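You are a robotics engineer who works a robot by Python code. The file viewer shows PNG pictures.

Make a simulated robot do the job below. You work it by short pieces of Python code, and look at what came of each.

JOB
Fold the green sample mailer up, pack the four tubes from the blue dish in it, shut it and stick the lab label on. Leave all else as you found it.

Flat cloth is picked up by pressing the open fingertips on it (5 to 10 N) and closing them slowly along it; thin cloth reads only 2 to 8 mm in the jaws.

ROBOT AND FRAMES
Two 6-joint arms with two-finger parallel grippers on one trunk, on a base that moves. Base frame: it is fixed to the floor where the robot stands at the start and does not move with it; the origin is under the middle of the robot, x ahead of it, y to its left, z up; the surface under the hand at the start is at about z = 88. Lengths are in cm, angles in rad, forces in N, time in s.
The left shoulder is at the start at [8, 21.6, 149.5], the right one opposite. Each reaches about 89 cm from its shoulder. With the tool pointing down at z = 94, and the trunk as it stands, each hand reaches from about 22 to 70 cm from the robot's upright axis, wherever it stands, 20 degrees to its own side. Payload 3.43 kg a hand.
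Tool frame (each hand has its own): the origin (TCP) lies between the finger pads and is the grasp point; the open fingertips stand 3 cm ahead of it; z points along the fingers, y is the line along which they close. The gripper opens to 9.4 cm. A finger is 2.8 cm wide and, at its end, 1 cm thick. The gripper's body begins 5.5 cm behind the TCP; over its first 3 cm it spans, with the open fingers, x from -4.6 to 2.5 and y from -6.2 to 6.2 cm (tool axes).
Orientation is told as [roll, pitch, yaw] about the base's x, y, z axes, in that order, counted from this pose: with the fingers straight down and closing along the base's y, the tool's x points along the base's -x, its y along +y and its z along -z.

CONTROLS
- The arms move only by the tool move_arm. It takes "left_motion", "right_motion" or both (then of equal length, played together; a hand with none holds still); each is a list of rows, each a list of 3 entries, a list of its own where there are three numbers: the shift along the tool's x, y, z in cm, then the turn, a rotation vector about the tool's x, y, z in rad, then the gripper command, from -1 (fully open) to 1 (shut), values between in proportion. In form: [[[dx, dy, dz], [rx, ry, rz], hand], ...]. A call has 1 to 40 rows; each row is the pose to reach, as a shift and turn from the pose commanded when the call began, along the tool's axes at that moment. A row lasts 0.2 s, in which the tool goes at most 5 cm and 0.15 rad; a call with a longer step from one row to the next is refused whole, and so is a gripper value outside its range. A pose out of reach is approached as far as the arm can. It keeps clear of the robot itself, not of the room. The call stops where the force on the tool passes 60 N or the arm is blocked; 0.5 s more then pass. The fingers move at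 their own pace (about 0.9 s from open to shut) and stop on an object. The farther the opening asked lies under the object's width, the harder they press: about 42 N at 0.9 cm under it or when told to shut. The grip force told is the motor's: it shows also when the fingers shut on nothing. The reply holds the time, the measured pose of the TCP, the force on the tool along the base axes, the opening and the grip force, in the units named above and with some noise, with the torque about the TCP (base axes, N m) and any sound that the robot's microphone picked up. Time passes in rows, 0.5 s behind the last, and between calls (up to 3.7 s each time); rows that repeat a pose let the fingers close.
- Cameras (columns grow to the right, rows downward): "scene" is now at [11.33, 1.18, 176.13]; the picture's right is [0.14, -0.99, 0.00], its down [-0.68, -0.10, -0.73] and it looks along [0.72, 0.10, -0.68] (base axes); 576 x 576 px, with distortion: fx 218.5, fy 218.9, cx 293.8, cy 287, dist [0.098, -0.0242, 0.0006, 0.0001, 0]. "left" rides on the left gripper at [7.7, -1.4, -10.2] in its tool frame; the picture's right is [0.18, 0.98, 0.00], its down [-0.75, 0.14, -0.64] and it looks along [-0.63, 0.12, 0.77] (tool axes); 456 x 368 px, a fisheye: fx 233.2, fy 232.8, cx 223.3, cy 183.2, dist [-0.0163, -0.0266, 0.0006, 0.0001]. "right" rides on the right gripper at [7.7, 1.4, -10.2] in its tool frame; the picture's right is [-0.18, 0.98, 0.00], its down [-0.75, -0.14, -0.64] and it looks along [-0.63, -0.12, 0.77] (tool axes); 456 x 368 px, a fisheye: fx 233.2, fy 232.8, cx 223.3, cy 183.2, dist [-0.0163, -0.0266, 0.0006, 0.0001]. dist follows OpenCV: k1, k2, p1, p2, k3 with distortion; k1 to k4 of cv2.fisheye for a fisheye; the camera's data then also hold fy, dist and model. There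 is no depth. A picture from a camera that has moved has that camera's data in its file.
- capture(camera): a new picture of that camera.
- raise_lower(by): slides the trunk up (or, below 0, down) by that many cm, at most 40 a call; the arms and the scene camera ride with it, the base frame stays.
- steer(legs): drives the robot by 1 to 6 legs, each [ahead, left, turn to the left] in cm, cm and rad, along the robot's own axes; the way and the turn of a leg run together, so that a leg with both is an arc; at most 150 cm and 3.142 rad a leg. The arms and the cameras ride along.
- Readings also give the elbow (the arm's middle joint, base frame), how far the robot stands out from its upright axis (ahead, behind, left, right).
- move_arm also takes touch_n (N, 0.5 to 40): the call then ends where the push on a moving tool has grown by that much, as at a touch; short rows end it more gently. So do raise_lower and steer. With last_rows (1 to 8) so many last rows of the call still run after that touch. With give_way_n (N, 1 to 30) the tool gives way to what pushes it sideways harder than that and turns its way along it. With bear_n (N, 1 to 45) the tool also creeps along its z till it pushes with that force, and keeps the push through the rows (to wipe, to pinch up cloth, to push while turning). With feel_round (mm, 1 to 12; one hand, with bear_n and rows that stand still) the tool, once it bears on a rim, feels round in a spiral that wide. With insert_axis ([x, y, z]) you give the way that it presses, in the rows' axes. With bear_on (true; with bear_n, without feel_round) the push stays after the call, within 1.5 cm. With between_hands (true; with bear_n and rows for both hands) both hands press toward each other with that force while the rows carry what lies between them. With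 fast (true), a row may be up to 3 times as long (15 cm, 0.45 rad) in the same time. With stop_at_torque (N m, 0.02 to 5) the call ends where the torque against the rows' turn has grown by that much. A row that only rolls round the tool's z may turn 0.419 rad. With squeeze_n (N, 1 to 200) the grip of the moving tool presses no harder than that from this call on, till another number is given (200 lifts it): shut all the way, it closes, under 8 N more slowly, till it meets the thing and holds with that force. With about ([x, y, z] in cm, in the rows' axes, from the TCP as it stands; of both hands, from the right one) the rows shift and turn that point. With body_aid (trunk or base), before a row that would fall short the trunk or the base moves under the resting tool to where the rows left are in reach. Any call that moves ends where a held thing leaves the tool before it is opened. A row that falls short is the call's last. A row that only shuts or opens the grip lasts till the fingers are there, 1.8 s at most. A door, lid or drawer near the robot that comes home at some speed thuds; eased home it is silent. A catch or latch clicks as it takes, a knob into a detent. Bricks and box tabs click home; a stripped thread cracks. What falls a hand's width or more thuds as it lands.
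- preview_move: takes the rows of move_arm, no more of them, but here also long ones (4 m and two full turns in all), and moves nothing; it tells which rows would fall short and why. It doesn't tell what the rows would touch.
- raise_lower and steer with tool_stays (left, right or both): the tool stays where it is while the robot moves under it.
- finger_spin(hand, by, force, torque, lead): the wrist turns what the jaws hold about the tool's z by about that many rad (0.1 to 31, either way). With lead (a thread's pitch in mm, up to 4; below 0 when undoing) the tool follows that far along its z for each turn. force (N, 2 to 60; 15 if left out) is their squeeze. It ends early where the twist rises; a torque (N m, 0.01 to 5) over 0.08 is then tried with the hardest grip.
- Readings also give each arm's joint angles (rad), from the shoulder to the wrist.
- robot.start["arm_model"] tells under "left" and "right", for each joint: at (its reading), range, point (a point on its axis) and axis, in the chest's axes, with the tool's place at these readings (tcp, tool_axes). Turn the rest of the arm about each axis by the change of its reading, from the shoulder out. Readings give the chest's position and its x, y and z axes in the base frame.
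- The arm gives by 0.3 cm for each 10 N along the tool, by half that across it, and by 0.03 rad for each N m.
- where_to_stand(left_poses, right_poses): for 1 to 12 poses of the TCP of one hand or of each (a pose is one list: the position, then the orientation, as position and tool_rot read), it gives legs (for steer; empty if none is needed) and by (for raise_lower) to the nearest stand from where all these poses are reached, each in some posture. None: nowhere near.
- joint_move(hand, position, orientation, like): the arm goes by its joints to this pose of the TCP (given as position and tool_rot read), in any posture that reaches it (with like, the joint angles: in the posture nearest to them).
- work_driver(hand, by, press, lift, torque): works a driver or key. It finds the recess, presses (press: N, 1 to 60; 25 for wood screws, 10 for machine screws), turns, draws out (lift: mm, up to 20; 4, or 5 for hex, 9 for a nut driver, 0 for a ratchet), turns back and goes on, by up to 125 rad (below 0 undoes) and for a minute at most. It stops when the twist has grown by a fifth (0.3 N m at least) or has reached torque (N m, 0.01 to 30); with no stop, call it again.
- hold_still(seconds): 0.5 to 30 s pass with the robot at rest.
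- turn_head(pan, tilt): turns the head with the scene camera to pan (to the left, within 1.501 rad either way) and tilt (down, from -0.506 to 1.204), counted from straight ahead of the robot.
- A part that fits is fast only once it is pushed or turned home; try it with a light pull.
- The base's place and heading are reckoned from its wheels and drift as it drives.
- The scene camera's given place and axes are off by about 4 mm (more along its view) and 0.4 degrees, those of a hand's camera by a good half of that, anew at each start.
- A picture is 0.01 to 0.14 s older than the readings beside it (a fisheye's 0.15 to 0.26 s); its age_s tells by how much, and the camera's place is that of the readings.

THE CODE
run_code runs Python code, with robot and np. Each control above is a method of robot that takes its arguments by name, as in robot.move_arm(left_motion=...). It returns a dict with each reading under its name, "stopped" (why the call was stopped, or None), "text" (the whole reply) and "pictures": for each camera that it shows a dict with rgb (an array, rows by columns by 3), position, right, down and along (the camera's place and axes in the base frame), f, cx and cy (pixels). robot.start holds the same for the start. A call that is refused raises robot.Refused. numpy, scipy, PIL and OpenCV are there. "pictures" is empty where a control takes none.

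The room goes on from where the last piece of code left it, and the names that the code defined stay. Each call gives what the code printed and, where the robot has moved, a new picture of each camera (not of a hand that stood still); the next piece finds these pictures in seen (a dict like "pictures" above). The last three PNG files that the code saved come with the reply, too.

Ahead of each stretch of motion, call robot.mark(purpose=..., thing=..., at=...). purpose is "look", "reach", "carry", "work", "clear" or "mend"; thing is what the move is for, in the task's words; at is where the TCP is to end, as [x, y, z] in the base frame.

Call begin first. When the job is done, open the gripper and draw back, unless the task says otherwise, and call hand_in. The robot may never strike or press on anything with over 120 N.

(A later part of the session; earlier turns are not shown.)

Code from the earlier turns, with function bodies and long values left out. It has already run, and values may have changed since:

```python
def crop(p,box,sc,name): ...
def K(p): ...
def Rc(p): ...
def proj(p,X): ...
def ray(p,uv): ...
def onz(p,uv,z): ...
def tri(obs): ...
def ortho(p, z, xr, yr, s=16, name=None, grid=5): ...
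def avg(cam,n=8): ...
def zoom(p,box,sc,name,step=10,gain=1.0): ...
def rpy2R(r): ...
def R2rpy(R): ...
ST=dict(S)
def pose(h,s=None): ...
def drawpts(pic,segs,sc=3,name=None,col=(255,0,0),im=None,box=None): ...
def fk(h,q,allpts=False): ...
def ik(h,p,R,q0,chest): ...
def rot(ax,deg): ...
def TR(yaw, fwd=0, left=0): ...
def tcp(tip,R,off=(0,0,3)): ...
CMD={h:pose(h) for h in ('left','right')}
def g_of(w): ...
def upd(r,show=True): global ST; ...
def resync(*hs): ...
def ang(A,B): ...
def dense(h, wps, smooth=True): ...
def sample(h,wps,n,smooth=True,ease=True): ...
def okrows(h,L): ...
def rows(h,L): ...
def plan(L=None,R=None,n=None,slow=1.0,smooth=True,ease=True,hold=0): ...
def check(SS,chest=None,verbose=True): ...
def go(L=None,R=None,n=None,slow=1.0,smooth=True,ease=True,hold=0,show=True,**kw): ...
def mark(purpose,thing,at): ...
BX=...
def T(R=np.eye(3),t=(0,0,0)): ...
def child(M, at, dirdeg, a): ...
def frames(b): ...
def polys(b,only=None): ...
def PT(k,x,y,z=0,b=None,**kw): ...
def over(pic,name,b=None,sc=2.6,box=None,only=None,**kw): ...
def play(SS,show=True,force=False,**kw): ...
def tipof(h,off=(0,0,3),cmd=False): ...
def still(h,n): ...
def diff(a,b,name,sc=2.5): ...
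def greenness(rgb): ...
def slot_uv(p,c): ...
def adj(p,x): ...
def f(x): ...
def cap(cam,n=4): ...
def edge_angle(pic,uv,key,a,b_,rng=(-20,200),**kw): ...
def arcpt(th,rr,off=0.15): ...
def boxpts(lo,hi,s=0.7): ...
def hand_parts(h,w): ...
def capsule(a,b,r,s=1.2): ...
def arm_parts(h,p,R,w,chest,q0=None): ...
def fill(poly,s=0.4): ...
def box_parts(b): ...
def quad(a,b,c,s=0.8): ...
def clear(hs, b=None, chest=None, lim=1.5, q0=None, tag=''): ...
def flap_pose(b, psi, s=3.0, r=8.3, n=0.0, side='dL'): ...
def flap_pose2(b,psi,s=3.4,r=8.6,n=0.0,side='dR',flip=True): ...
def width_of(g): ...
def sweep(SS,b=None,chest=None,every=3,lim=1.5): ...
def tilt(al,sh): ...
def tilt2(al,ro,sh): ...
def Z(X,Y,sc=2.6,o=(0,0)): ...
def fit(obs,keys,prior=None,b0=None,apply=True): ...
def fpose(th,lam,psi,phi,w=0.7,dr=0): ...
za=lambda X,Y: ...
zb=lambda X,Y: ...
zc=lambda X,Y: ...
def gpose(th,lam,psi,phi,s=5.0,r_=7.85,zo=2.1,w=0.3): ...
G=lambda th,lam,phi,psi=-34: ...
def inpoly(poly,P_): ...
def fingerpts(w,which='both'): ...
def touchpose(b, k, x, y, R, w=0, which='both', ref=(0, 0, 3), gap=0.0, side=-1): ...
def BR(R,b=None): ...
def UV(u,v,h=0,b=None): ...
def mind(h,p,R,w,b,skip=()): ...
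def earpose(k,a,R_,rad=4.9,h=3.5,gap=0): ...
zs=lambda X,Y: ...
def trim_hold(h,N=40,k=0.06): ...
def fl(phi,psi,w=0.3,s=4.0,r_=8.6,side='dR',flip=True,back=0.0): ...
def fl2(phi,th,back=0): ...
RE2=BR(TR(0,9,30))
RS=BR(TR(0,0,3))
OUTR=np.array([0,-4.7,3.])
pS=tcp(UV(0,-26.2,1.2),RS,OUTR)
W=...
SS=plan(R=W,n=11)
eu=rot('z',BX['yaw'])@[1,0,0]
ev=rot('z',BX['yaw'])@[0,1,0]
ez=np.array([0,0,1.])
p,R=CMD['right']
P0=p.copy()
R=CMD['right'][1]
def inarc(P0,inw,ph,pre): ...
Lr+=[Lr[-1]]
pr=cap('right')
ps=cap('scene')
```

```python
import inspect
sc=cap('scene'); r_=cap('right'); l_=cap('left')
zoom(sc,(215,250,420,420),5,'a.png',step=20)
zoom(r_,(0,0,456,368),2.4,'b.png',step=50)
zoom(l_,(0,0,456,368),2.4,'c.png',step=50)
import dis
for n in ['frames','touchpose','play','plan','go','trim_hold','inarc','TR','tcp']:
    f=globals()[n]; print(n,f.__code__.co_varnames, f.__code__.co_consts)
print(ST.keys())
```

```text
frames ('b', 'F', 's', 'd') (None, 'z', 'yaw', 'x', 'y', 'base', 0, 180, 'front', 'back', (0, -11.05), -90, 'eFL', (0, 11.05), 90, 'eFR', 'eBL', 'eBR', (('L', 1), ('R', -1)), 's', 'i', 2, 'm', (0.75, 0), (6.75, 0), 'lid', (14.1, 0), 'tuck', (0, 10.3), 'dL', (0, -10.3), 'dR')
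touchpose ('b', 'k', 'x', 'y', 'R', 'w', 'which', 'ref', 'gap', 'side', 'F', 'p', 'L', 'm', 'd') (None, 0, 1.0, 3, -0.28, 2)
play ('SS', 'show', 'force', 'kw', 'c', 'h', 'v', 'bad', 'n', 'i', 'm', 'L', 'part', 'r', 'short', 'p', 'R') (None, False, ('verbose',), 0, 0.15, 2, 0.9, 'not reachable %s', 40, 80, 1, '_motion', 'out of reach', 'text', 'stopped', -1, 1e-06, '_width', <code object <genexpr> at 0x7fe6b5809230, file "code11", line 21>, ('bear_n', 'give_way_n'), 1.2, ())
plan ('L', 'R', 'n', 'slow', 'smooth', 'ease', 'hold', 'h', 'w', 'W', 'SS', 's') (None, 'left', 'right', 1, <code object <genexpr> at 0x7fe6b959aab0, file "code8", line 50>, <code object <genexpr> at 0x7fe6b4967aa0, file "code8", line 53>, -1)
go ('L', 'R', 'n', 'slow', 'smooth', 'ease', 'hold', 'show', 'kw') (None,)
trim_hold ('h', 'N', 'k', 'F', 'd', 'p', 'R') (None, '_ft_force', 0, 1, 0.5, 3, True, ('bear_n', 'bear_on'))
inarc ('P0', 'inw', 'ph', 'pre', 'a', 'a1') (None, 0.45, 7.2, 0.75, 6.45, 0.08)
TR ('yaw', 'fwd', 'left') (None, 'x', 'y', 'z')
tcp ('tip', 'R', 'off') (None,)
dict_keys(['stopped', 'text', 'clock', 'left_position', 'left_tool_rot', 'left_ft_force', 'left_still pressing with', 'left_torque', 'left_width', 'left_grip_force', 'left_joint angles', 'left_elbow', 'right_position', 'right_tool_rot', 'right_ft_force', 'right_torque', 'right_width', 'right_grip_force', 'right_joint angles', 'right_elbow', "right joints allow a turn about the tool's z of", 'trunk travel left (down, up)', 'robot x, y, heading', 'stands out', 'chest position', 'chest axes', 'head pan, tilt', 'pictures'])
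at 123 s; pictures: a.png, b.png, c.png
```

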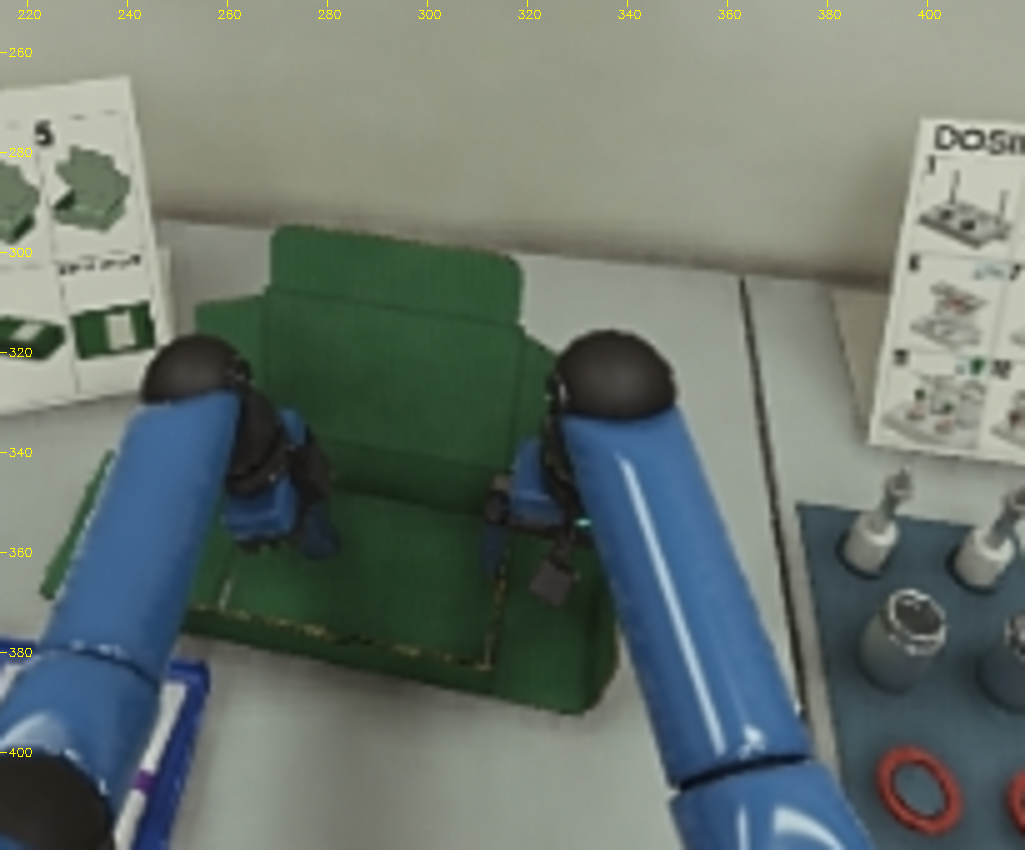

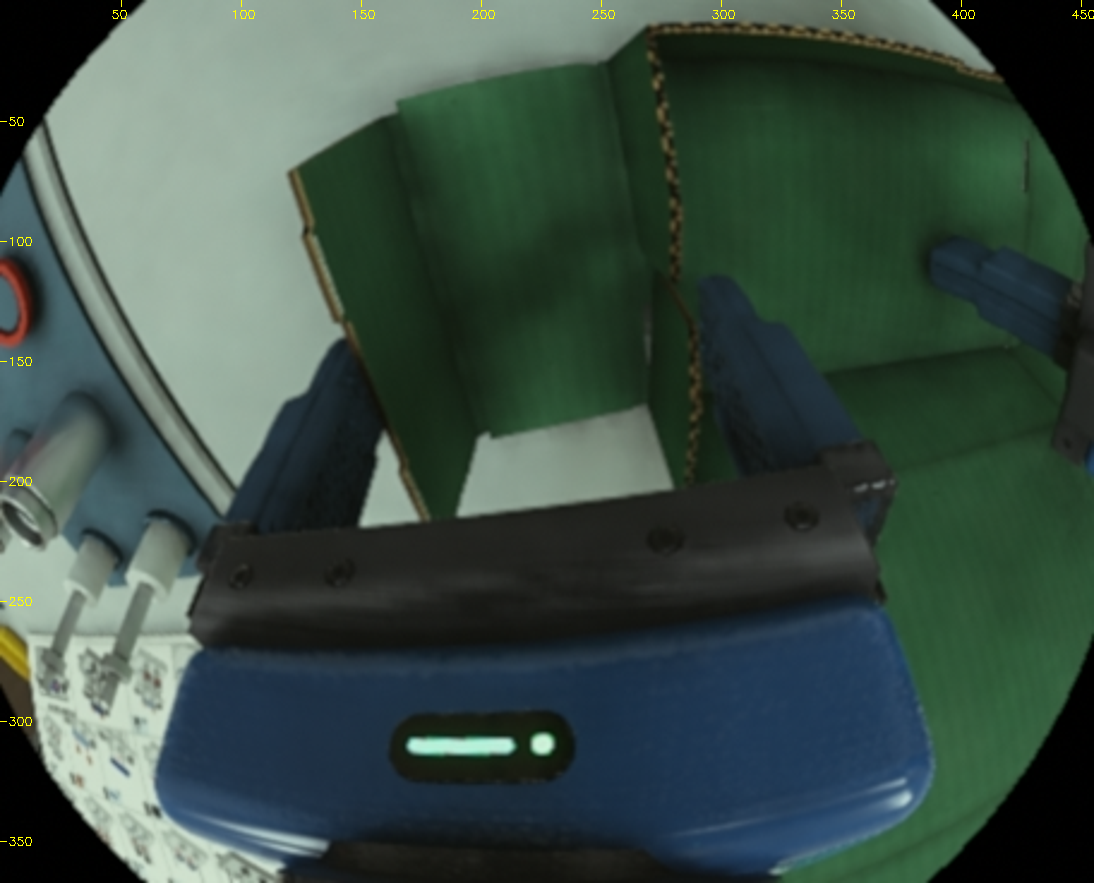

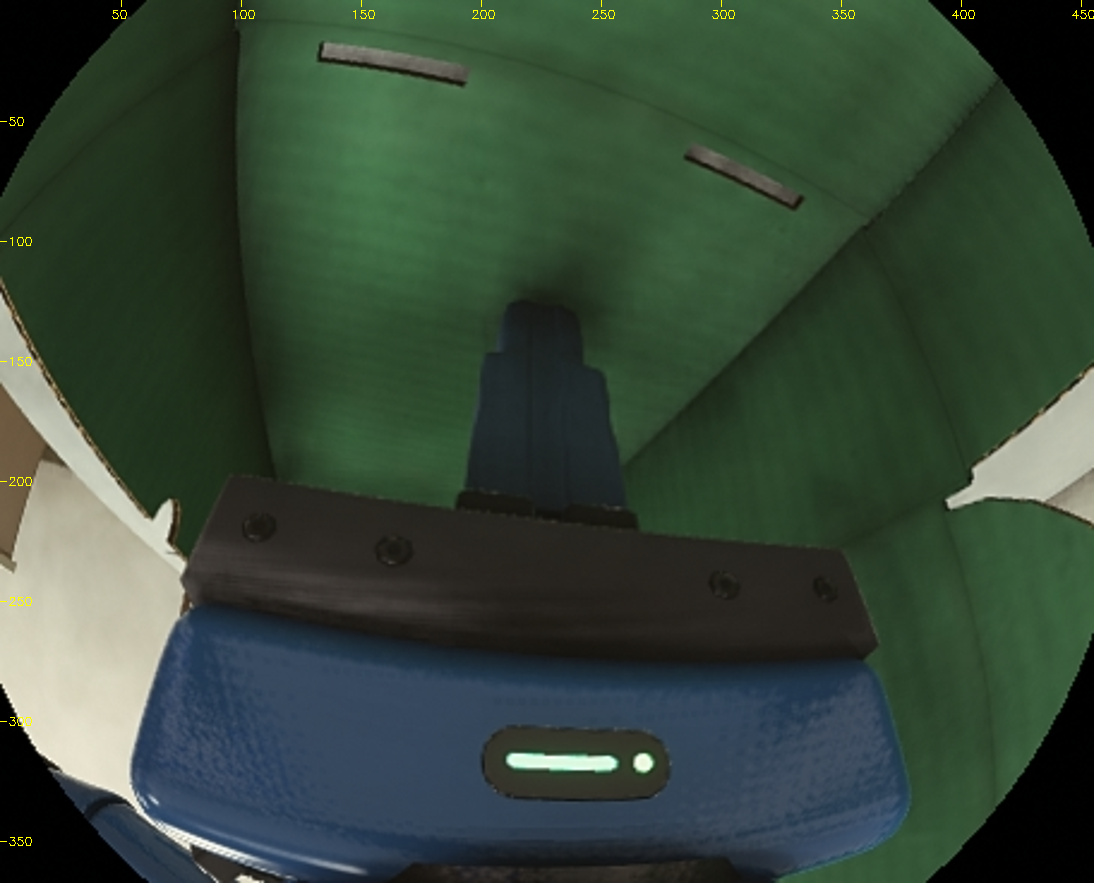

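```python
b=dict(BX,iR=80)
over(r_,'a.png',b,sc=2.4)
p,R=pose('right'); print(p,R)
SS=plan(R=[(p+[0,0,1],R,-1)]); print(type(SS),{h:(len(v),v[-1]) for h,v in SS.items()})
print(frames(b)['iR'], PT('iR',6.45,0,-0.28,b), tipof('right',OUTR))
print(ST['text'])
dis.dis(sweep)
```

```text
[ 68.39 -17.31  97.58] [[-0.99740712  0.07194247  0.0018189 ]
 [ 0.07193766  0.99600096  0.05298161]
 [ 0.002       0.05297508 -0.99859383]]
<class 'dict'> {'right': (1, (array([ 68.39, -17.31,  98.58]), array([[-0.99740712,  0.07194247,  0.0018189 ],
       [ 0.07193766,  0.99600096,  0.05298161],
       [ 0.002     ,  0.05297508, -0.99859383]]), np.float64(-1.0)))}
[[-1.20526168e-02  9.97588339e-01  6.83537866e-02  6.84803628e+01]
 [-1.73229397e-01 -6.94082540e-02  9.82432731e-01 -2.08293761e+01]
 [ 9.84807753e-01  0.00000000e+00  1.73648178e-01  8.87620907e+01]
 [ 0.00000000e+00  0.00000000e+00  0.00000000e+00  1.00000000e+00]] [ 68.3834844  -22.22178688  95.06547922] [ 68.0573271  -21.8322597   94.33523561]
clock: 123.2
left_position: [71.23, 2.86, 91.6]
left_tool_rot: [0.02, -0.352, -1.5]
left_ft_force: [-0.7, 0.4, 41.8]
left_still pressing with: 40
left_torque: [0.12, 0.05, 0.0]
left_width: 0.0
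left_grip_force: 32.1
left_joint angles: [0.017, 0.408, 0.0, 1.103, 0.353, -1.48, -1.538]
left_elbow: [39.48, 9.8, 116.13]
right_position: [68.39, -17.31, 97.58]
right_tool_rot: [0.053, 0.002, -0.072]
right_ft_force: [0.1, -2.1, 1.6]
right_torque: [-0.09, -0.03, 0.04]
right_width: 9.36
right_grip_force: 0.9
right_joint angles: [-0.319, 0.414, 0.0, 1.323, 0.051, -1.723, 0.393]
right_elbow: [38.38, -28.33, 116.49]
right joints allow a turn about the tool's z of: [2.618, -3.316]
trunk travel left (down, up): [-81.1, 2.9]
robot x, y, heading: [13.58, -12.02, -0.008]
stands out: [62.4, 40.6, 38.2, 38.2]
chest position: [12.81, -12.3, 148.11]
chest axes: [[1.0, -0.0045, 0.0045], [0.0045, 1.0, 0.0013], [-0.0045, -0.0013, 1.0]]
head pan, tilt: [0.14, 0.754]
   5            RESUME                   0

   6            LOAD_GLOBAL              1 (len + NULL)
                LOAD_GLOBAL              3 (next + NULL)
                LOAD_GLOBAL              5 (iter + NULL)
                LOAD_FAST                0 (SS)
                LOAD_ATTR                7 (values + NULL|self)
                CALL                     0
                CALL                     1
                CALL                     1
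                CALL                     1
                STORE_FAST               5 (n)
                LOAD_CONST               0 (None)
                STORE_FAST               6 (q0)

   7            LOAD_GLOBAL              9 (sorted + NULL)
                LOAD_GLOBAL             11 (set + NULL)
                LOAD_GLOBAL             13 (list + NULL)
                LOAD_GLOBAL             15 (range + NULL)
                LOAD_CONST               1 (0)
                LOAD_FAST_LOAD_FAST     83 (n, every)
                CALL                     3
                CALL                     1
                LOAD_FAST                5 (n)
                LOAD_CONST               2 (1)
                BINARY_OP               10 (-)
                BUILD_LIST               1
                BINARY_OP                0 (+)
                CALL                     1
                CALL                     1
                GET_ITER
        L1:     FOR_ITER               134 (to L10)
                STORE_FAST               7 (i)

   8            LOAD_CONST               3 (('left', 'right'))
                GET_ITER
                LOAD_FAST_AND_CLEAR      8 (h)
                SWAP                     2
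        L2:     BUILD_MAP                0
                SWAP                     2
                GET_ITER
        L3:     FOR_ITER                72 (to L6)
                STORE_FAST_LOAD_FAST   136 (h, h)
                LOAD_FAST_LOAD_FAST    128 (h, SS)
                CONTAINS_OP              0
                POP_JUMP_IF_FALSE       38 (to L4)
                LOAD_FAST_LOAD_FAST      8 (SS, h)
                BINARY_SUBSCR
                LOAD_FAST                7 (i)
                BINARY_SUBSCR
                LOAD_CONST               1 (0)
                BINARY_SUBSCR
                LOAD_FAST_LOAD_FAST      8 (SS, h)
                BINARY_SUBSCR
                LOAD_FAST                7 (i)
                BINARY_SUBSCR
                LOAD_CONST               2 (1)
                BINARY_SUBSCR
                LOAD_GLOBAL             17 (width_of + NULL)
                LOAD_FAST_LOAD_FAST      8 (SS, h)
                BINARY_SUBSCR
                LOAD_FAST                7 (i)
                BINARY_SUBSCR
                LOAD_CONST               4 (2)
                BINARY_SUBSCR
                CALL                     1
                BUILD_TUPLE              3
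                JUMP_FORWARD            25 (to L5)
        L4:     BUILD_LIST               0
                LOAD_GLOBAL             19 (pose + NULL)
                LOAD_FAST                8 (h)
                CALL                     1
                LIST_EXTEND              1
                LOAD_GLOBAL             20 (ST)
                LOAD_FAST                8 (h)
                LOAD_CONST               5 ('_width')
                BINARY_OP                0 (+)
                BINARY_SUBSCR
                LIST_APPEND              1
                CALL_INTRINSIC_1         6 (INTRINSIC_LIST_TO_TUPLE)
        L5:     MAP_ADD                  2
                JUMP_BACKWARD           74 (to L3)
        L6:     END_FOR
                POP_TOP
        L7:     STORE_FAST               9 (hs)
                STORE_FAST               8 (h)

   9            LOAD_GLOBAL             23 (clear + NULL)
                LOAD_FAST                9 (hs)
                LOAD_GLOBAL             25 (callable + NULL)
                LOAD_FAST                1 (b)
                CALL                     1
                TO_BOOL
                POP_JUMP_IF_FALSE        8 (to L8)
                LOAD_FAST                1 (b)
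                PUSH_NULL
                LOAD_FAST                7 (i)
                CALL                     1
                JUMP_FORWARD             1 (to L9)
        L8:     LOAD_FAST                1 (b)
        L9:     LOAD_FAST_LOAD_FAST     36 (chest, lim)
                LOAD_FAST                6 (q0)
                LOAD_GLOBAL             27 (str + NULL)
                LOAD_FAST                7 (i)
                CALL                     1
                LOAD_CONST               6 (('tag',))
                CALL_KW                  6
                STORE_FAST               6 (q0)
                JUMP_BACKWARD          136 (to L1)

   7   L10:     END_FOR
                POP_TOP
                RETURN_CONST             0 (None)

  --   L11:     SWAP                     2
                POP_TOP

   8            SWAP                     2
                STORE_FAST               8 (h)
                RERAISE                  0
ExceptionTable:
  L2 to L7 -> L11 [3]
at 123 s; pictures: a.png
```

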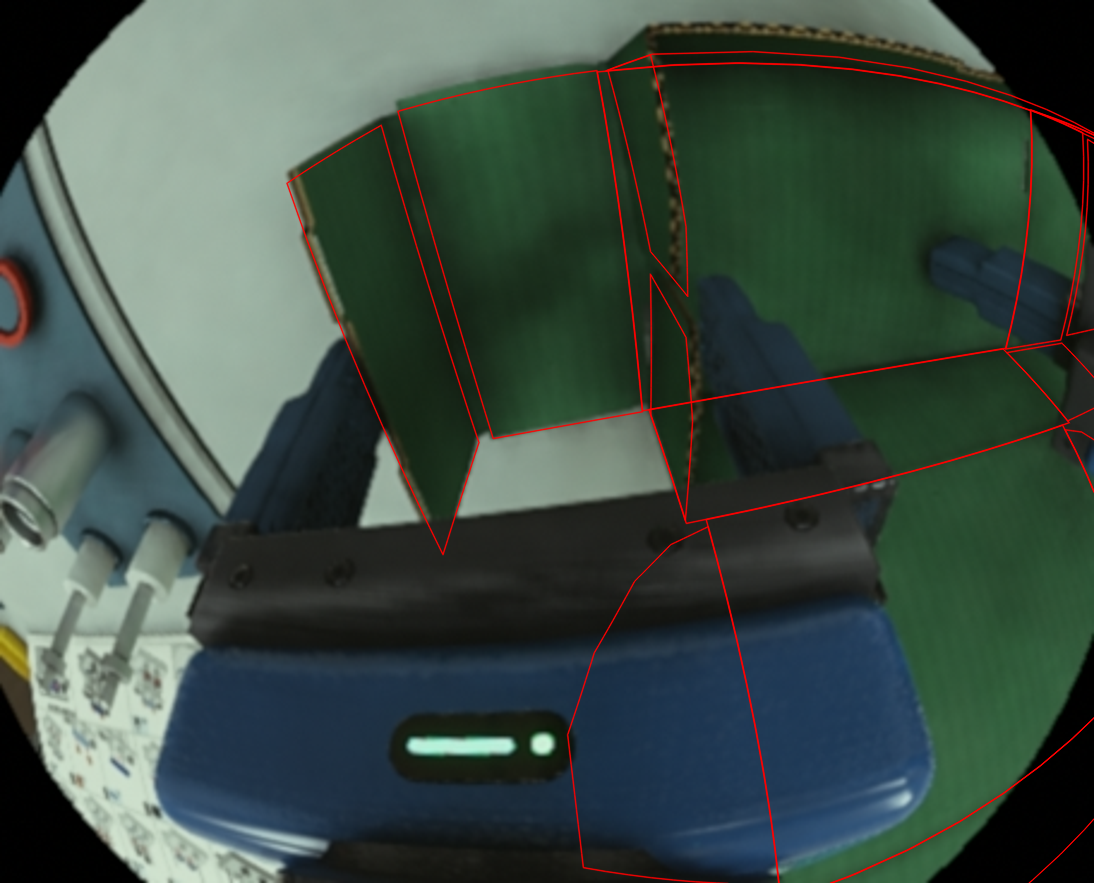

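```python
def side_pt(sd,th,rho,s,u=-0.35,t=0.28):
    b=dict(BX); b['s'+sd]=th; b['i'+sd]=rho
    p0=PT('i'+sd,s,0,-t,b)
    return p0+eu*u
def uvh(p):
    F=frames(BX)['base']; return np.round((np.linalg.inv(F)@np.r_[p,1])[:3],2)
print(eu,ev)
def fing(sd,P,lam,w,which):
    # TCP pose with the pad-side tip edge of the outer/inner finger at P; lam: lean outward
    sg=1 if sd=='L' else -1
    R=BR(TR(0,0,sg*lam))
    y=(sg if which=='out' else -sg)*w/2
    return tcp(P,R,(0,y,3)),R
R=BR(TR(0,0,-3)); print(R, CMD['right'][1])
P0=tipof('right',OUTR,cmd=True); print(uvh(P0))
way=[]  # th,rho,s,lam,w
KEY=np.array([[0,92,4.3,3,9.4],[8,90,4.2,4,9.4],[25,86,4.2,8,8.0],[45,85,4.2,12,6.5],[65,85,4.2,16,5.0],[80,86,4.2,18,5.0],[88,87,4.2,18,5.0]],float)
from scipy.interpolate import PchipInterpolator as PC
tt=np.array([0,2,5,8,11,14,16.])
f=PC(tt,KEY)
rowsB=[];bs=[]
P1=side_pt('R',*KEY[0,:3])
for a in (0.2,0.5,0.8):
    P=P0+(P1-P0)*a
    p,R=fing('R',P,3,9.4,'out'); rowsB.append((p,R,-1.0)); bs.append(dict(BX,iR=80+12*a))
ws=np.interp(np.arange(17),[0,2,11,16],[9.4,9.4,5.0,5.0])
for i in range(17):
    th,rho,s,lam,_=f(i); w=ws[i]; wn=ws[min(i+1,16)]
    P=side_pt('R',th,rho,s); p,R=fing('R',P,lam,w,'out'); rowsB.append((p,R,g_of(wn))); bs.append(dict(BX,sR=th,iR=rho))
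    print(i,round(th),round(rho),uvh(P),'inner tip',uvh(p+R@np.array([0,w/2,3])),round(w,1))
SS={'right':rowsB}
check(SS); sweep(SS,lambda i:bs[i],every=3,lim=2.5)
```

```text
[ 0.99758834 -0.06940825  0.        ] [0.06940825 0.99758834 0.        ]
[[-0.99758834  0.06931313 -0.00363255]
 [ 0.06940825  0.99622118 -0.05220974]
 [ 0.         -0.05233596 -0.99862953]] [[-9.98016156e-01  6.28560856e-02  3.58668210e-03]
 [ 6.29583338e-02  9.96395318e-01  5.68561216e-02]
 [ 2.16840434e-19  5.69691395e-02 -9.98375940e-01]]
[ -0.37 -19.85   5.91]
0 0 92 [ -0.35 -18.8    4.85] inner tip [-0.35 -9.41  4.35] 9.4
1 4 91 [ -0.35 -18.56   5.24] inner tip [-0.35 -9.17  4.69] 9.4
2 8 90 [ -0.35 -18.23   5.74] inner tip [-0.35 -8.85  5.09] 9.4
3 13 89 [ -0.35 -17.8    6.34] inner tip [-0.35 -8.92  5.56] 8.9
4 19 87 [ -0.35 -17.25   6.98] inner tip [-0.35 -8.88  6.03] 8.4
5 25 86 [ -0.35 -16.55   7.59] inner tip [-0.35 -8.69  6.49] 7.9
6 31 86 [ -0.35 -15.7    8.14] inner tip [-0.35 -8.36  6.93] 7.4
7 38 85 [ -0.35 -14.74   8.61] inner tip [-0.35 -7.9   7.32] 7.0
8 45 85 [ -0.35 -13.71   8.95] inner tip [-0.35 -7.38  7.61] 6.5
9 52 85 [ -0.35 -12.62   9.17] inner tip [-0.35 -6.8   7.78] 6.0
10 59 85 [ -0.35 -11.51   9.26] inner tip [-0.35 -6.2   7.85] 5.5
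11 65 85 [ -0.35 -10.5    9.22] inner tip [-0.35 -5.69  7.84] 5.0
12 70 85 [-0.35 -9.62  9.09] inner tip [-0.35 -4.84  7.63] 5.0
13 75 86 [-0.35 -8.83  8.88] inner tip [-0.35 -4.06  7.36] 5.0
14 80 86 [-0.35 -8.11  8.61] inner tip [-0.35 -3.36  7.07] 5.0
15 84 86 [-0.35 -7.48  8.32] inner tip [-0.35 -2.73  6.77] 5.0
16 88 87 [-0.35 -6.93  8.  ] inner tip [-0.35 -2.18  6.46] 5.0
right rows 20 err 0.00 margin 0.22 jump 0.10 elbow 117.1 q [-0.61  0.81  0.    0.62 -0.24 -1.64  0.69]
0 L e0.0 m0.53; R e0.0 m0.29; L.f+/table 0.3; L.f+/base 0.2; L.f-/table 0.3; L.f-/base 0.2; L.body/back 2.2; L.body/eBL 2.5; L.body/lid 1.8; L.body/dL 2.2; R.f+/eFR 0.5; R.f+/eBR 0.5; R.f-/iR 0.1
3 L e0.0 m0.53; R e0.0 m0.33; L.f+/table 0.3; L.f+/base 0.2; L.f-/table 0.3; L.f-/base 0.2; L.body/back 2.2; L.body/eBL 2.5; L.body/lid 1.8; L.body/dL 2.2; R.f+/eFR 1.3; R.f+/eBR 1.3; R.f-/iR 0.2
6 L e0.0 m0.53; R e0.0 m0.28; L.f+/table 0.3; L.f+/base 0.2; L.f-/table 0.3; L.f-/base 0.2; L.body/back 2.2; L.body/eBL 2.5; L.body/lid 1.8; L.body/dL 2.2; R.f+/eFR 1.6; R.f+/eBR 1.6; R.f-/iR 0.2
9 L e0.0 m0.53; R e0.0 m0.23; L.f+/table 0.3; L.f+/base 0.2; L.f-/table 0.3; L.f-/base 0.2; L.body/back 2.2; L.body/eBL 2.5; L.body/lid 1.8; L.body/dL 2.2; R.f+/eFR 2.4; R.f-/iR 0.2
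12 L e0.0 m0.53; R e0.0 m0.22; L.f+/table 0.3; L.f+/base 0.2; L.f-/table 0.3; L.f-/base 0.2; L.body/back 2.2; L.body/eBL 2.5; L.body/lid 1.8; L.body/dL 2.2; R.f-/iR 0.2; L.body/R.body 6.1
15 L e0.0 m0.53; R e0.0 m0.26; L.f+/table 0.3; L.f+/base 0.2; L.f-/table 0.3; L.f-/base 0.2; L.body/back 2.2; L.body/eBL 2.5; L.body/lid 1.8; L.body/dL 2.2; R.f-/iR 0.2; L.body/R.body 3.3
18 L e0.0 m0.53; R e0.0 m0.34; L.f+/table 0.3; L.f+/base 0.2; L.f-/table 0.3; L.f-/base 0.2; L.body/back 2.2; L.body/eBL 2.5; L.body/lid 1.8; L.body/dL 2.2; R.f-/iR 0.2; L.body/R.body 0.8
19 L e0.0 m0.53; R e0.0 m0.37; L.f+/table 0.3; L.f+/base 0.2; L.f-/table 0.3; L.f-/base 0.2; L.body/back 2.2; L.body/eBL 2.5; L.body/lid 1.8; L.body/dL 2.2; R.f-/iR 0.2; L.body/R.body 0.3
at 123 s; pictures: none, as the robot has not moved
```

```python
def fing(sd,P,lam,w,which):
    sg=1 if sd=='L' else -1
    R=BR(TR(0,0,-sg*lam))
    y=(sg if which=='out' else -sg)*w/2
    return tcp(P,R,(0,y,3)),R
rowsB=[];bs=[]
for a in (0.2,0.5,0.8):
    P=P0+(P1-P0)*a
    p,R=fing('R',P,3,9.4,'out'); rowsB.append((p,R,-1.0)); bs.append(dict(BX,iR=80+12*a))
for i in range(17):
    th,rho,s,lam,_=f(i); w=ws[i]; wn=ws[min(i+1,16)]
    P=side_pt('R',th,rho,s); p,R=fing('R',P,lam,w,'out'); rowsB.append((p,R,g_of(wn))); bs.append(dict(BX,sR=th,iR=rho))
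    print(i,round(th),round(rho),uvh(P),'inner tip',uvh(p+R@np.array([0,w/2,3])),round(w,1))
SS={'right':rowsB}
import io,contextlib
def sweep2(SS,b=None,every=3,lim=2.5,skip=('L.',),chest=None):
    buf=io.StringIO()
    with contextlib.redirect_stdout(buf): sweep(SS,b,chest,every,lim)
    for l in buf.getvalue().splitlines():
        ps=l.split('; ')
        print('; '.join([ps[0]]+[q for q in ps[1:] if not (any(q.startswith(s) for s in skip) and not ('/R.' in q or '/L.' in q))]))
check(SS); sweep2(SS,lambda i:bs[i])
```

```text
0 0 92 [ -0.35 -18.8    4.85] inner tip [-0.35 -9.41  5.34] 9.4
1 4 91 [ -0.35 -18.56   5.24] inner tip [-0.35 -9.17  5.8 ] 9.4
2 8 90 [ -0.35 -18.23   5.74] inner tip [-0.35 -8.85  6.4 ] 9.4
3 13 89 [ -0.35 -17.8    6.34] inner tip [-0.35 -8.92  7.13] 8.9
4 19 87 [ -0.35 -17.25   6.98] inner tip [-0.35 -8.88  7.94] 8.4
5 25 86 [ -0.35 -16.55   7.59] inner tip [-0.35 -8.69  8.69] 7.9
6 31 86 [ -0.35 -15.7    8.14] inner tip [-0.35 -8.36  9.35] 7.4
7 38 85 [ -0.35 -14.74   8.61] inner tip [-0.35 -7.9   9.9 ] 7.0
8 45 85 [ -0.35 -13.71   8.95] inner tip [-0.35 -7.38 10.3 ] 6.5
9 52 85 [ -0.35 -12.62   9.17] inner tip [-0.35 -6.8  10.56] 6.0
10 59 85 [ -0.35 -11.51   9.26] inner tip [-0.35 -6.2  10.67] 5.5
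11 65 85 [ -0.35 -10.5    9.22] inner tip [-0.35 -5.69 10.6 ] 5.0
12 70 85 [-0.35 -9.62  9.09] inner tip [-0.35 -4.84 10.54] 5.0
13 75 86 [-0.35 -8.83  8.88] inner tip [-0.35 -4.06 10.39] 5.0
14 80 86 [-0.35 -8.11  8.61] inner tip [-0.35 -3.36 10.16] 5.0
15 84 86 [-0.35 -7.48  8.32] inner tip [-0.35 -2.73  9.86] 5.0
16 88 87 [-0.35 -6.93  8.  ] inner tip [-0.35 -2.18  9.55] 5.0
right rows 20 err 0.00 margin 0.27 jump 0.02 elbow 116.5 q [-0.4   0.48  0.    1.27  0.28 -1.6   0.49]
0 L e0.0 m0.53; R e0.0 m0.30; R.f+/eFR 0.6; R.f+/eBR 0.9; R.f-/iR 0.1
3 L e0.0 m0.53; R e0.0 m0.34; R.f+/eFR 1.3; R.f+/eBR 1.3; R.f-/iR 0.2
6 L e0.0 m0.53; R e0.0 m0.30; R.f+/eFR 2.0; R.f+/eBR 2.3; R.f-/iR 0.2
9 L e0.0 m0.53; R e0.0 m0.27; R.f-/iR 0.2
12 L e0.0 m0.53; R e0.0 m0.29; R.f-/iR 0.2
15 L e0.0 m0.53; R e0.0 m0.34; R.f-/iR 0.2; L.body/R.f+ 6.1
18 L e0.0 m0.53; R e0.0 m0.39; R.f-/iR 0.2; L.body/R.f+ 4.0
19 L e0.0 m0.53; R e0.0 m0.41; R.f-/iR 0.2; L.body/R.f+ 3.4
at 123 s; pictures: none, as the robot has not moved
```

```python
mark('work','mailer right side wall',rowsB[17][0])
play({'right':rowsB[:18]})
r_=cap('right'); l_=cap('left')
over(r_,'a.png',dict(BX,sR=80,iR=86),sc=2.4,only=['base','sR','iR','eFR','eBR','front'])
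```

```text
t 127.2 stopped: None chest [12.79, -12.28, 148.12]
  left [71.23, 2.86, 91.6] [ 0.02 -0.35 -1.5 ] F [-1.0, 0.7, 41.6] T [0.13, 0.03, -0.02] w 0.0 gf 32.7
  right [69.09, -8.73, 100.67] [ 0.307  0.003 -0.077] F [0.2, -0.5, 1.7] T [-0.06, 0.0, 0.02] w 5.01 gf 0.1
  | right joints allow a turn about the tool's z of: [2.443, -3.491]
at 127 s; pictures: scene, right, a.png
```

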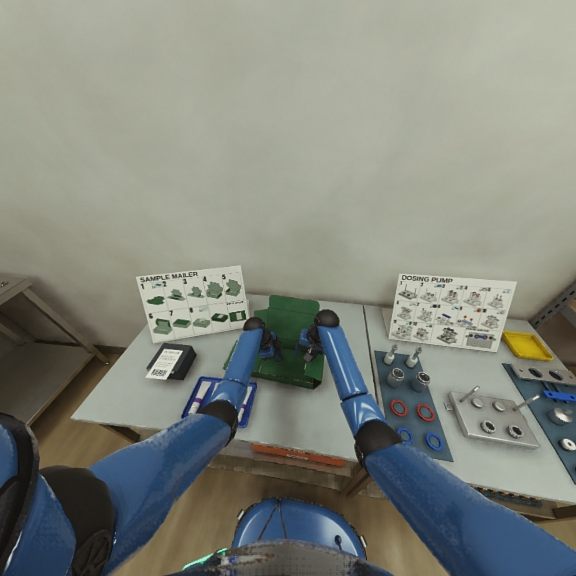

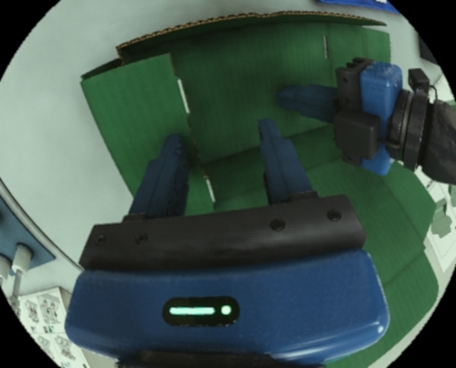

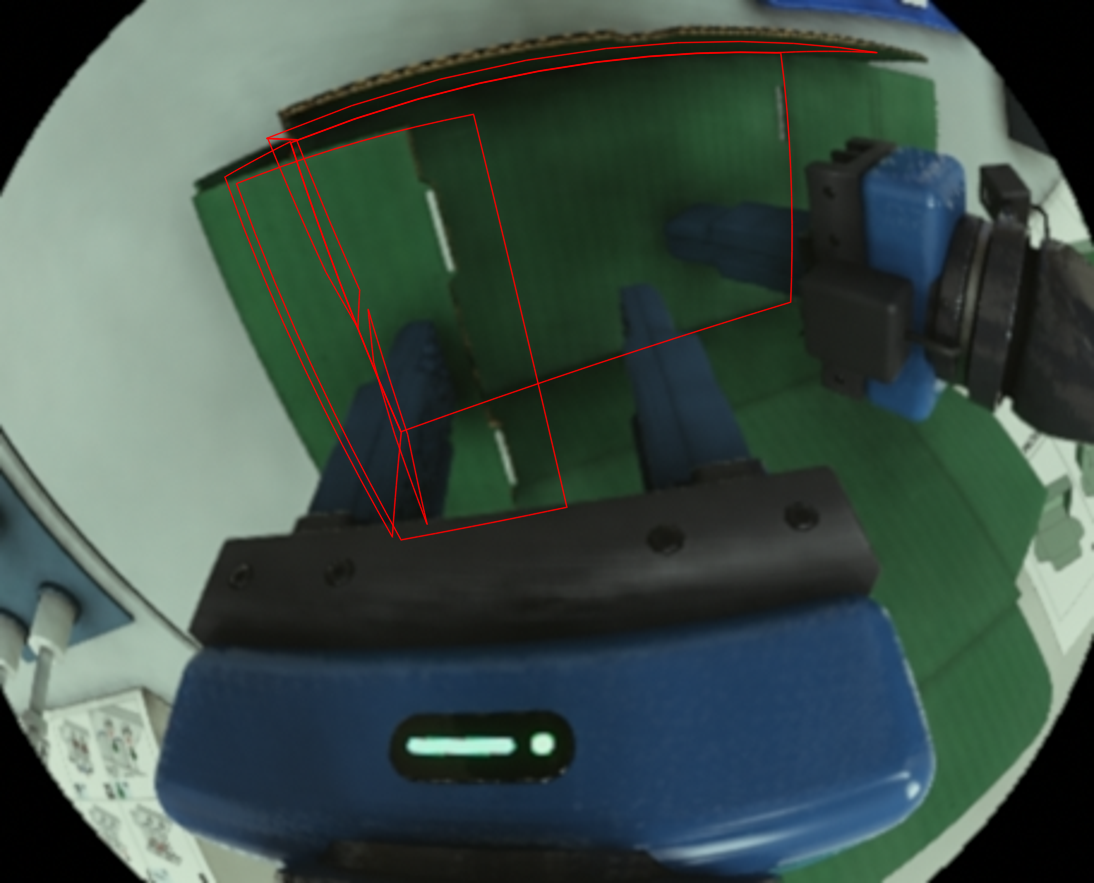

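```python
from scipy.optimize import least_squares as LS
def fit2(obs,keys,b0,prior={}):
    def fun(x):
        b=dict(b0,**dict(zip(keys,x))); r=[]
        for pic,uv,k,xyz in obs:
            P=PT(k,*xyz,b=b) if len(xyz)==3 else PT(k,xyz[0],xyz[1],0,b)
            r+=list(np.ravel(proj(pic,P))-np.array(uv))
        for k,s in prior.items(): r.append((b[k]-b0[k])/s)
        return np.array(r)
    s=LS(fun,[b0[k] for k in keys]); print(dict(zip(keys,np.round(s.x,2))),np.round(s.fun,1)); return dict(b0,**dict(zip(keys,s.x)))
b=fit2([(r_,(409/2.4,128/2.4),'iR',(6.45,-6.75,-0.2)),(r_,(194/2.4,197/2.4),'iR',(0,-7,-0.2)),(r_,(197/2.4,183/2.4),'sR',(6.8,-7.3,-0.15))],['sR','iR','x'],dict(BX,sR=70,iR=90),{'x':0.3})
over(r_,'a.png',b,sc=2.4,only=['base','sR','iR','eFR','eBR','front'])
F=frames(b)['iR']; w=ST['right_width']
print('outer tip in panel frame',np.linalg.inv(F)@np.r_[tipof('right',(0,-w/2,3)),1])
sc=cap('scene'); over(sc,'b.png',b,sc=6,box=(215,270,400,410))
zoom(r_,(50,20,280,230),5,'c.png',step=20,gain=1.6)
```

```text
{'sR': np.float64(72.39), 'iR': np.float64(79.8), 'x': np.float64(69.61)} [-0.1  0.3  1.6 -1.  -1.7  0.8 -0.6]
outer tip in panel frame [ 5.20485232 -0.08870155  0.93860171  1.        ]
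at 127 s; pictures: a.png, b.png, c.png
```

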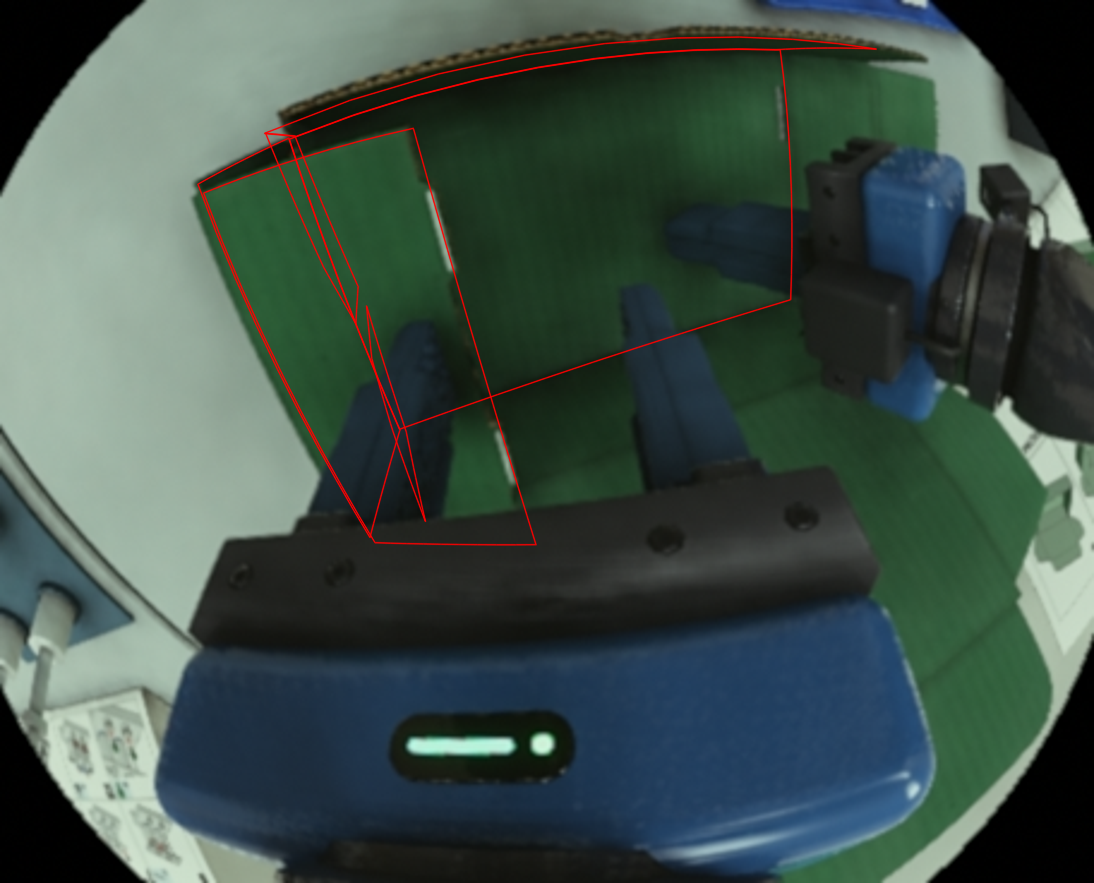

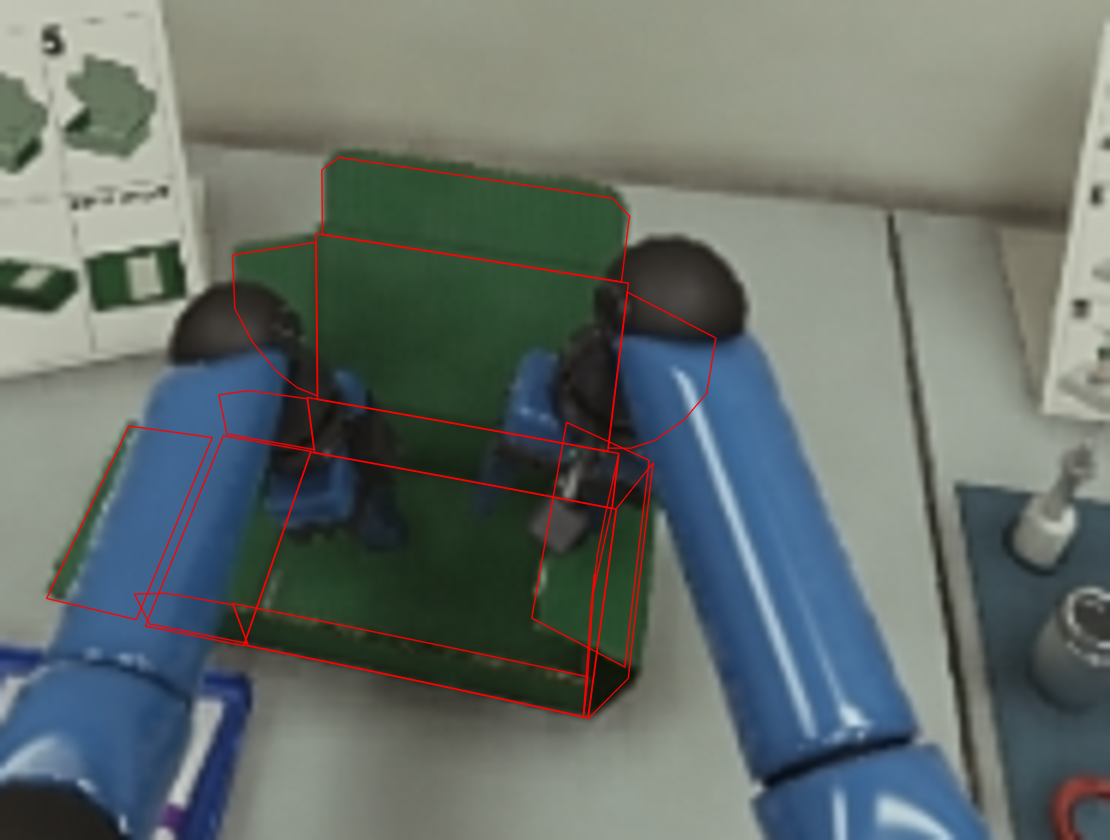

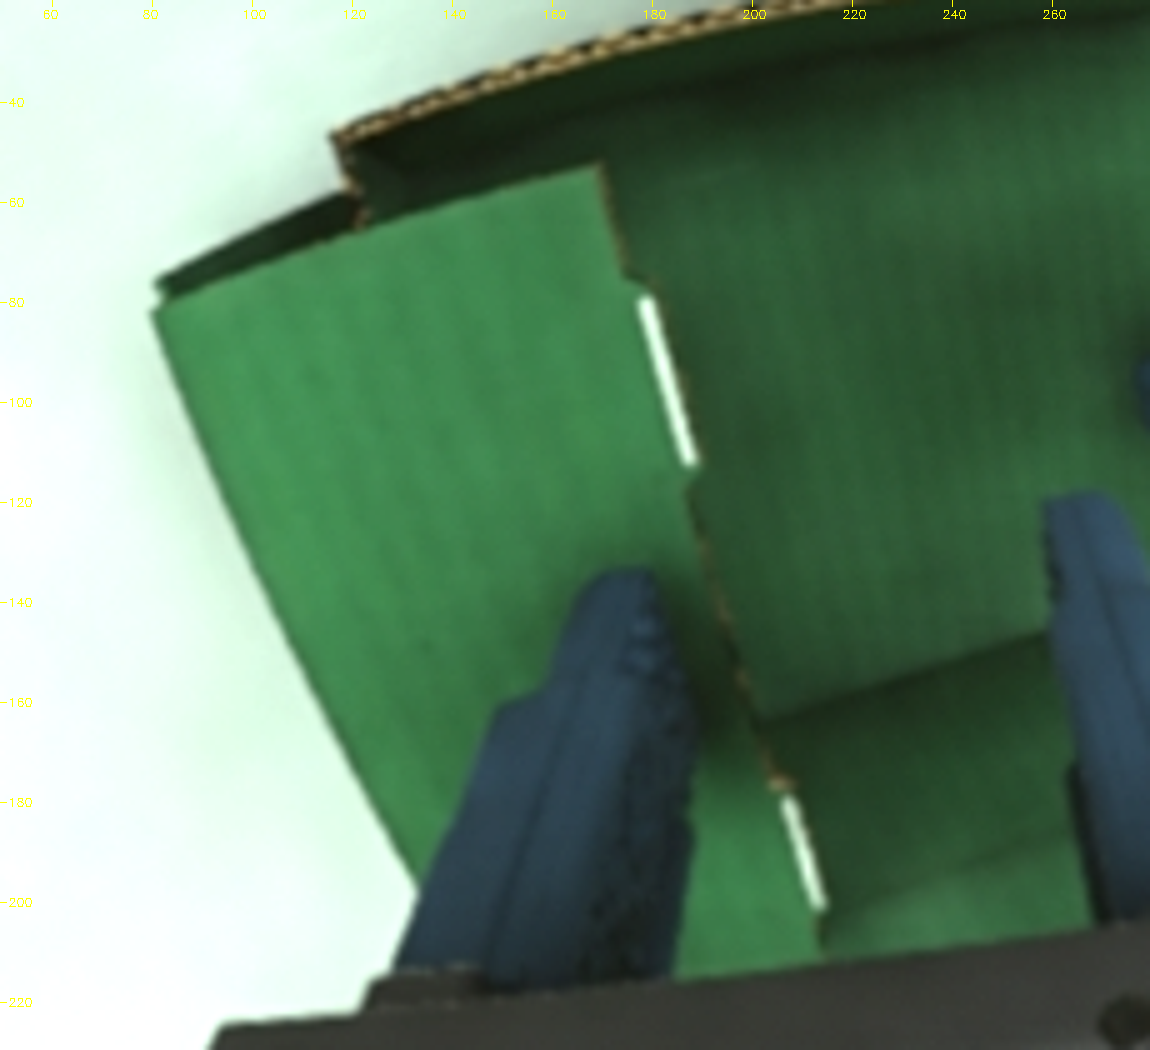

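```python
tipP=tipof('right',(0,-w/2,3))
def fit3(obs,keys,b0,prior={},contact=None):
    def fun(x):
        b=dict(b0,**dict(zip(keys,x))); r=[]
        for pic,uv,k,xyz in obs:
            P=PT(k,*xyz,b=b)
            r+=list(np.ravel(proj(pic,P))-np.array(uv))
        for k,s in prior.items(): r.append((b[k]-b0[k])/s)
        if contact: r.append(((np.linalg.inv(frames(b)[contact[0]])@np.r_[contact[1],1])[2]+0.28)/0.05)
        return np.array(r)
    s=LS(fun,[b0[k] for k in keys]); print({k:round(float(v),2) for k,v in zip(keys,s.x)},np.round(s.fun,1)); return dict(b0,**dict(zip(keys,s.x)))
obs=[(r_,(170,52.5),'iR',(6.45,-6.75,-0.28)),(r_,(80,82),'iR',(0,-7,-0.28)),(r_,(81,76),'sR',(6.8,-7.3,-0.15)),(r_,(183,95.5),'iR',(6.6,-3.77,-0.28)),(r_,(210.5,190.5),'iR',(6.6,3.77,-0.28))]
for c in (None,('iR',tipP)):
    b=fit3(obs,['sR','iR','x','y'],dict(BX,sR=70,iR=90),{'x':0.3,'y':0.2},c)
    print(np.round(np.linalg.inv(frames(b)['iR'])@np.r_[tipP,1],2), uvh(tipP))
print(proj(r_,tipP))
```

```text
{'sR': 62.4, 'iR': 99.41, 'x': 69.61, 'y': -1.41} [-0.8 -1.3 -0.8 -0.4 -3.1  1.4  1.7  1.4  1.7  0.  -0.6  3.7]
[ 5.77 -0.03 -0.26  1.  ] [-0.25 -8.09  8.77]
{'sR': 62.31, 'iR': 99.59, 'x': 69.61, 'y': -1.4} [-0.8 -1.3 -0.8 -0.4 -3.1  1.4  1.7  1.4  1.7 -0.1 -0.6  3.7  0.1]
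[ 5.77 -0.03 -0.28  1.  ] [-0.25 -8.09  8.77]
[187.87843898 150.64026566]
at 127 s; pictures: none, as the robot has not moved
```

```python
Pn=tipof('right',(0,-2.5,3),cmd=True); print(uvh(Pn))
for s in (5.4,5.7,6.0):
    x=LS(lambda x:(side_pt('R',x[0],x[1],s)-Pn),[65,95]).x; print(s,x.round(1))
x0=LS(lambda x:(side_pt('R',x[0],x[1],5.7)-Pn),[65,95]).x
rowsC=[];bs=[]
def addC(th,rho,s,lam,w,wn,which,lift=0):
    P=side_pt('R',th,rho,s)+ez*lift; p,R=fing('R',P,lam,w,which); rowsC.append((p,R,g_of(wn))); bs.append(dict(BX,sR=th,iR=rho))
    print(len(rowsC)-1,round(th),round(rho),'lam',round(lam),'w',round(w,1),uvh(P),uvh(p))
# push on, shutting the fingers
W=[5,5,4.3,3.4,2.5,1.6,0.8,0.0,0,0]
for i,a in enumerate([0.2,0.5,0.8,1,1,1,1,1]):
    addC(x0[0]+(77-x0[0])*a,x0[1]+(99-x0[1])*a,5.7,18,W[i],W[i+1],'out')
# stand the tool up about the tip
for lam,rho in ((14,99),(8,98),(2,96),(-2,94)):
    addC(77,rho,5.7,lam,0,0,'out',lift=0.1)
SS={'right':rowsC}; check(SS); sweep2(SS,lambda i:bs[i])
```

```text
[-0.35 -8.11  8.61]
5.4 [70.2 96. ]
5.7 [67.8 98.2]
6.0 [ 65.4 100.3]
0 70 98 lam 18 w 5 [-0.35 -7.84  8.49] [-0.35 -6.38 12.12]
1 72 99 lam 18 w 5 [-0.35 -7.42  8.29] [-0.35 -5.97 11.91]
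2 75 99 lam 18 w 4.3 [-0.35 -7.03  8.06] [-0.35 -5.91 11.58]
3 77 99 lam 18 w 3.4 [-0.35 -6.77  7.91] [-0.35 -6.08 11.28]
4 77 99 lam 18 w 2.5 [-0.35 -6.77  7.91] [-0.35 -6.51 11.14]
5 77 99 lam 18 w 1.6 [-0.35 -6.77  7.91] [-0.35 -6.93 11.01]
6 77 99 lam 18 w 0.8 [-0.35 -6.77  7.91] [-0.35 -7.31 10.88]
7 77 99 lam 18 w 0.0 [-0.35 -6.77  7.91] [-0.35 -7.69 10.76]
8 77 99 lam 14 w 0 [-0.35 -6.77  8.01] [-0.35 -7.49 10.92]
9 77 98 lam 8 w 0 [-0.35 -6.78  8.11] [-0.35 -7.2  11.08]
10 77 96 lam 2 w 0 [-0.35 -6.83  8.31] [-0.35 -6.93 11.31]
11 77 94 lam -2 w 0 [-0.35 -6.87  8.52] [-0.35 -6.77 11.51]
right rows 12 err 0.00 margin 0.28 jump 0.10 elbow 117.0 q [-0.49  0.57  0.    1.14 -0.03 -1.73  0.55]
0 L e0.0 m0.54; R e0.0 m0.38; R.f-/iR 0.2; L.body/R.f+ 4.3
3 L e0.0 m0.54; R e0.0 m0.41; R.f+/iR 2.3; R.f-/iR 0.2; L.body/R.f+ 5.2
6 L e0.0 m0.54; R e0.0 m0.41; R.f+/iR 0.3; R.f-/iR 0.2; L.body/R.f+ 7.7
9 L e0.0 m0.54; R e0.0 m0.34; R.f+/iR 0.3; R.f-/iR 0.3; L.body/R.body 6.8
11 L e0.0 m0.54; R e0.0 m0.28; R.f+/iR 0.2; R.f-/iR 0.3; L.body/R.body 5.3
at 127 s; pictures: none, as the robot has not moved
```

```python
W=[5,5,4.3,3.4,2.5,1.6,0.8,0.0,0,0,0,0]
rowsC=[(p,R,g_of(W[i])) for i,(p,R,g) in enumerate(rowsC)]
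mark('work','mailer right side wall',rowsC[-1][0])
play({'right':rowsC})
r_=cap('right')
over(r_,'a.png',dict(BX,sR=77,iR=94),sc=2.4,only=['base','sR','iR','eFR','eBR','front'])
zoom(r_,(90,20,320,230),5,'c.png',step=20,gain=1.6)
```

```text
t 129.9 stopped: None chest [12.8, -12.26, 148.12]
  left [71.23, 2.86, 91.6] [ 0.02  -0.352 -1.5  ] F [-0.5, 0.7, 41.8] T [0.13, 0.04, 0.0] w 0.0 gf 33.1
  right [69.13, -8.86, 99.81] [-0.043  0.003 -0.077] F [0.8, -0.5, 1.1] T [-0.02, -0.05, 0.01] w 0.0 gf 32.6
  | right joints allow a turn about the tool's z of: [2.443, -3.491]
at 130 s; pictures: scene, right, a.png, c.png
```

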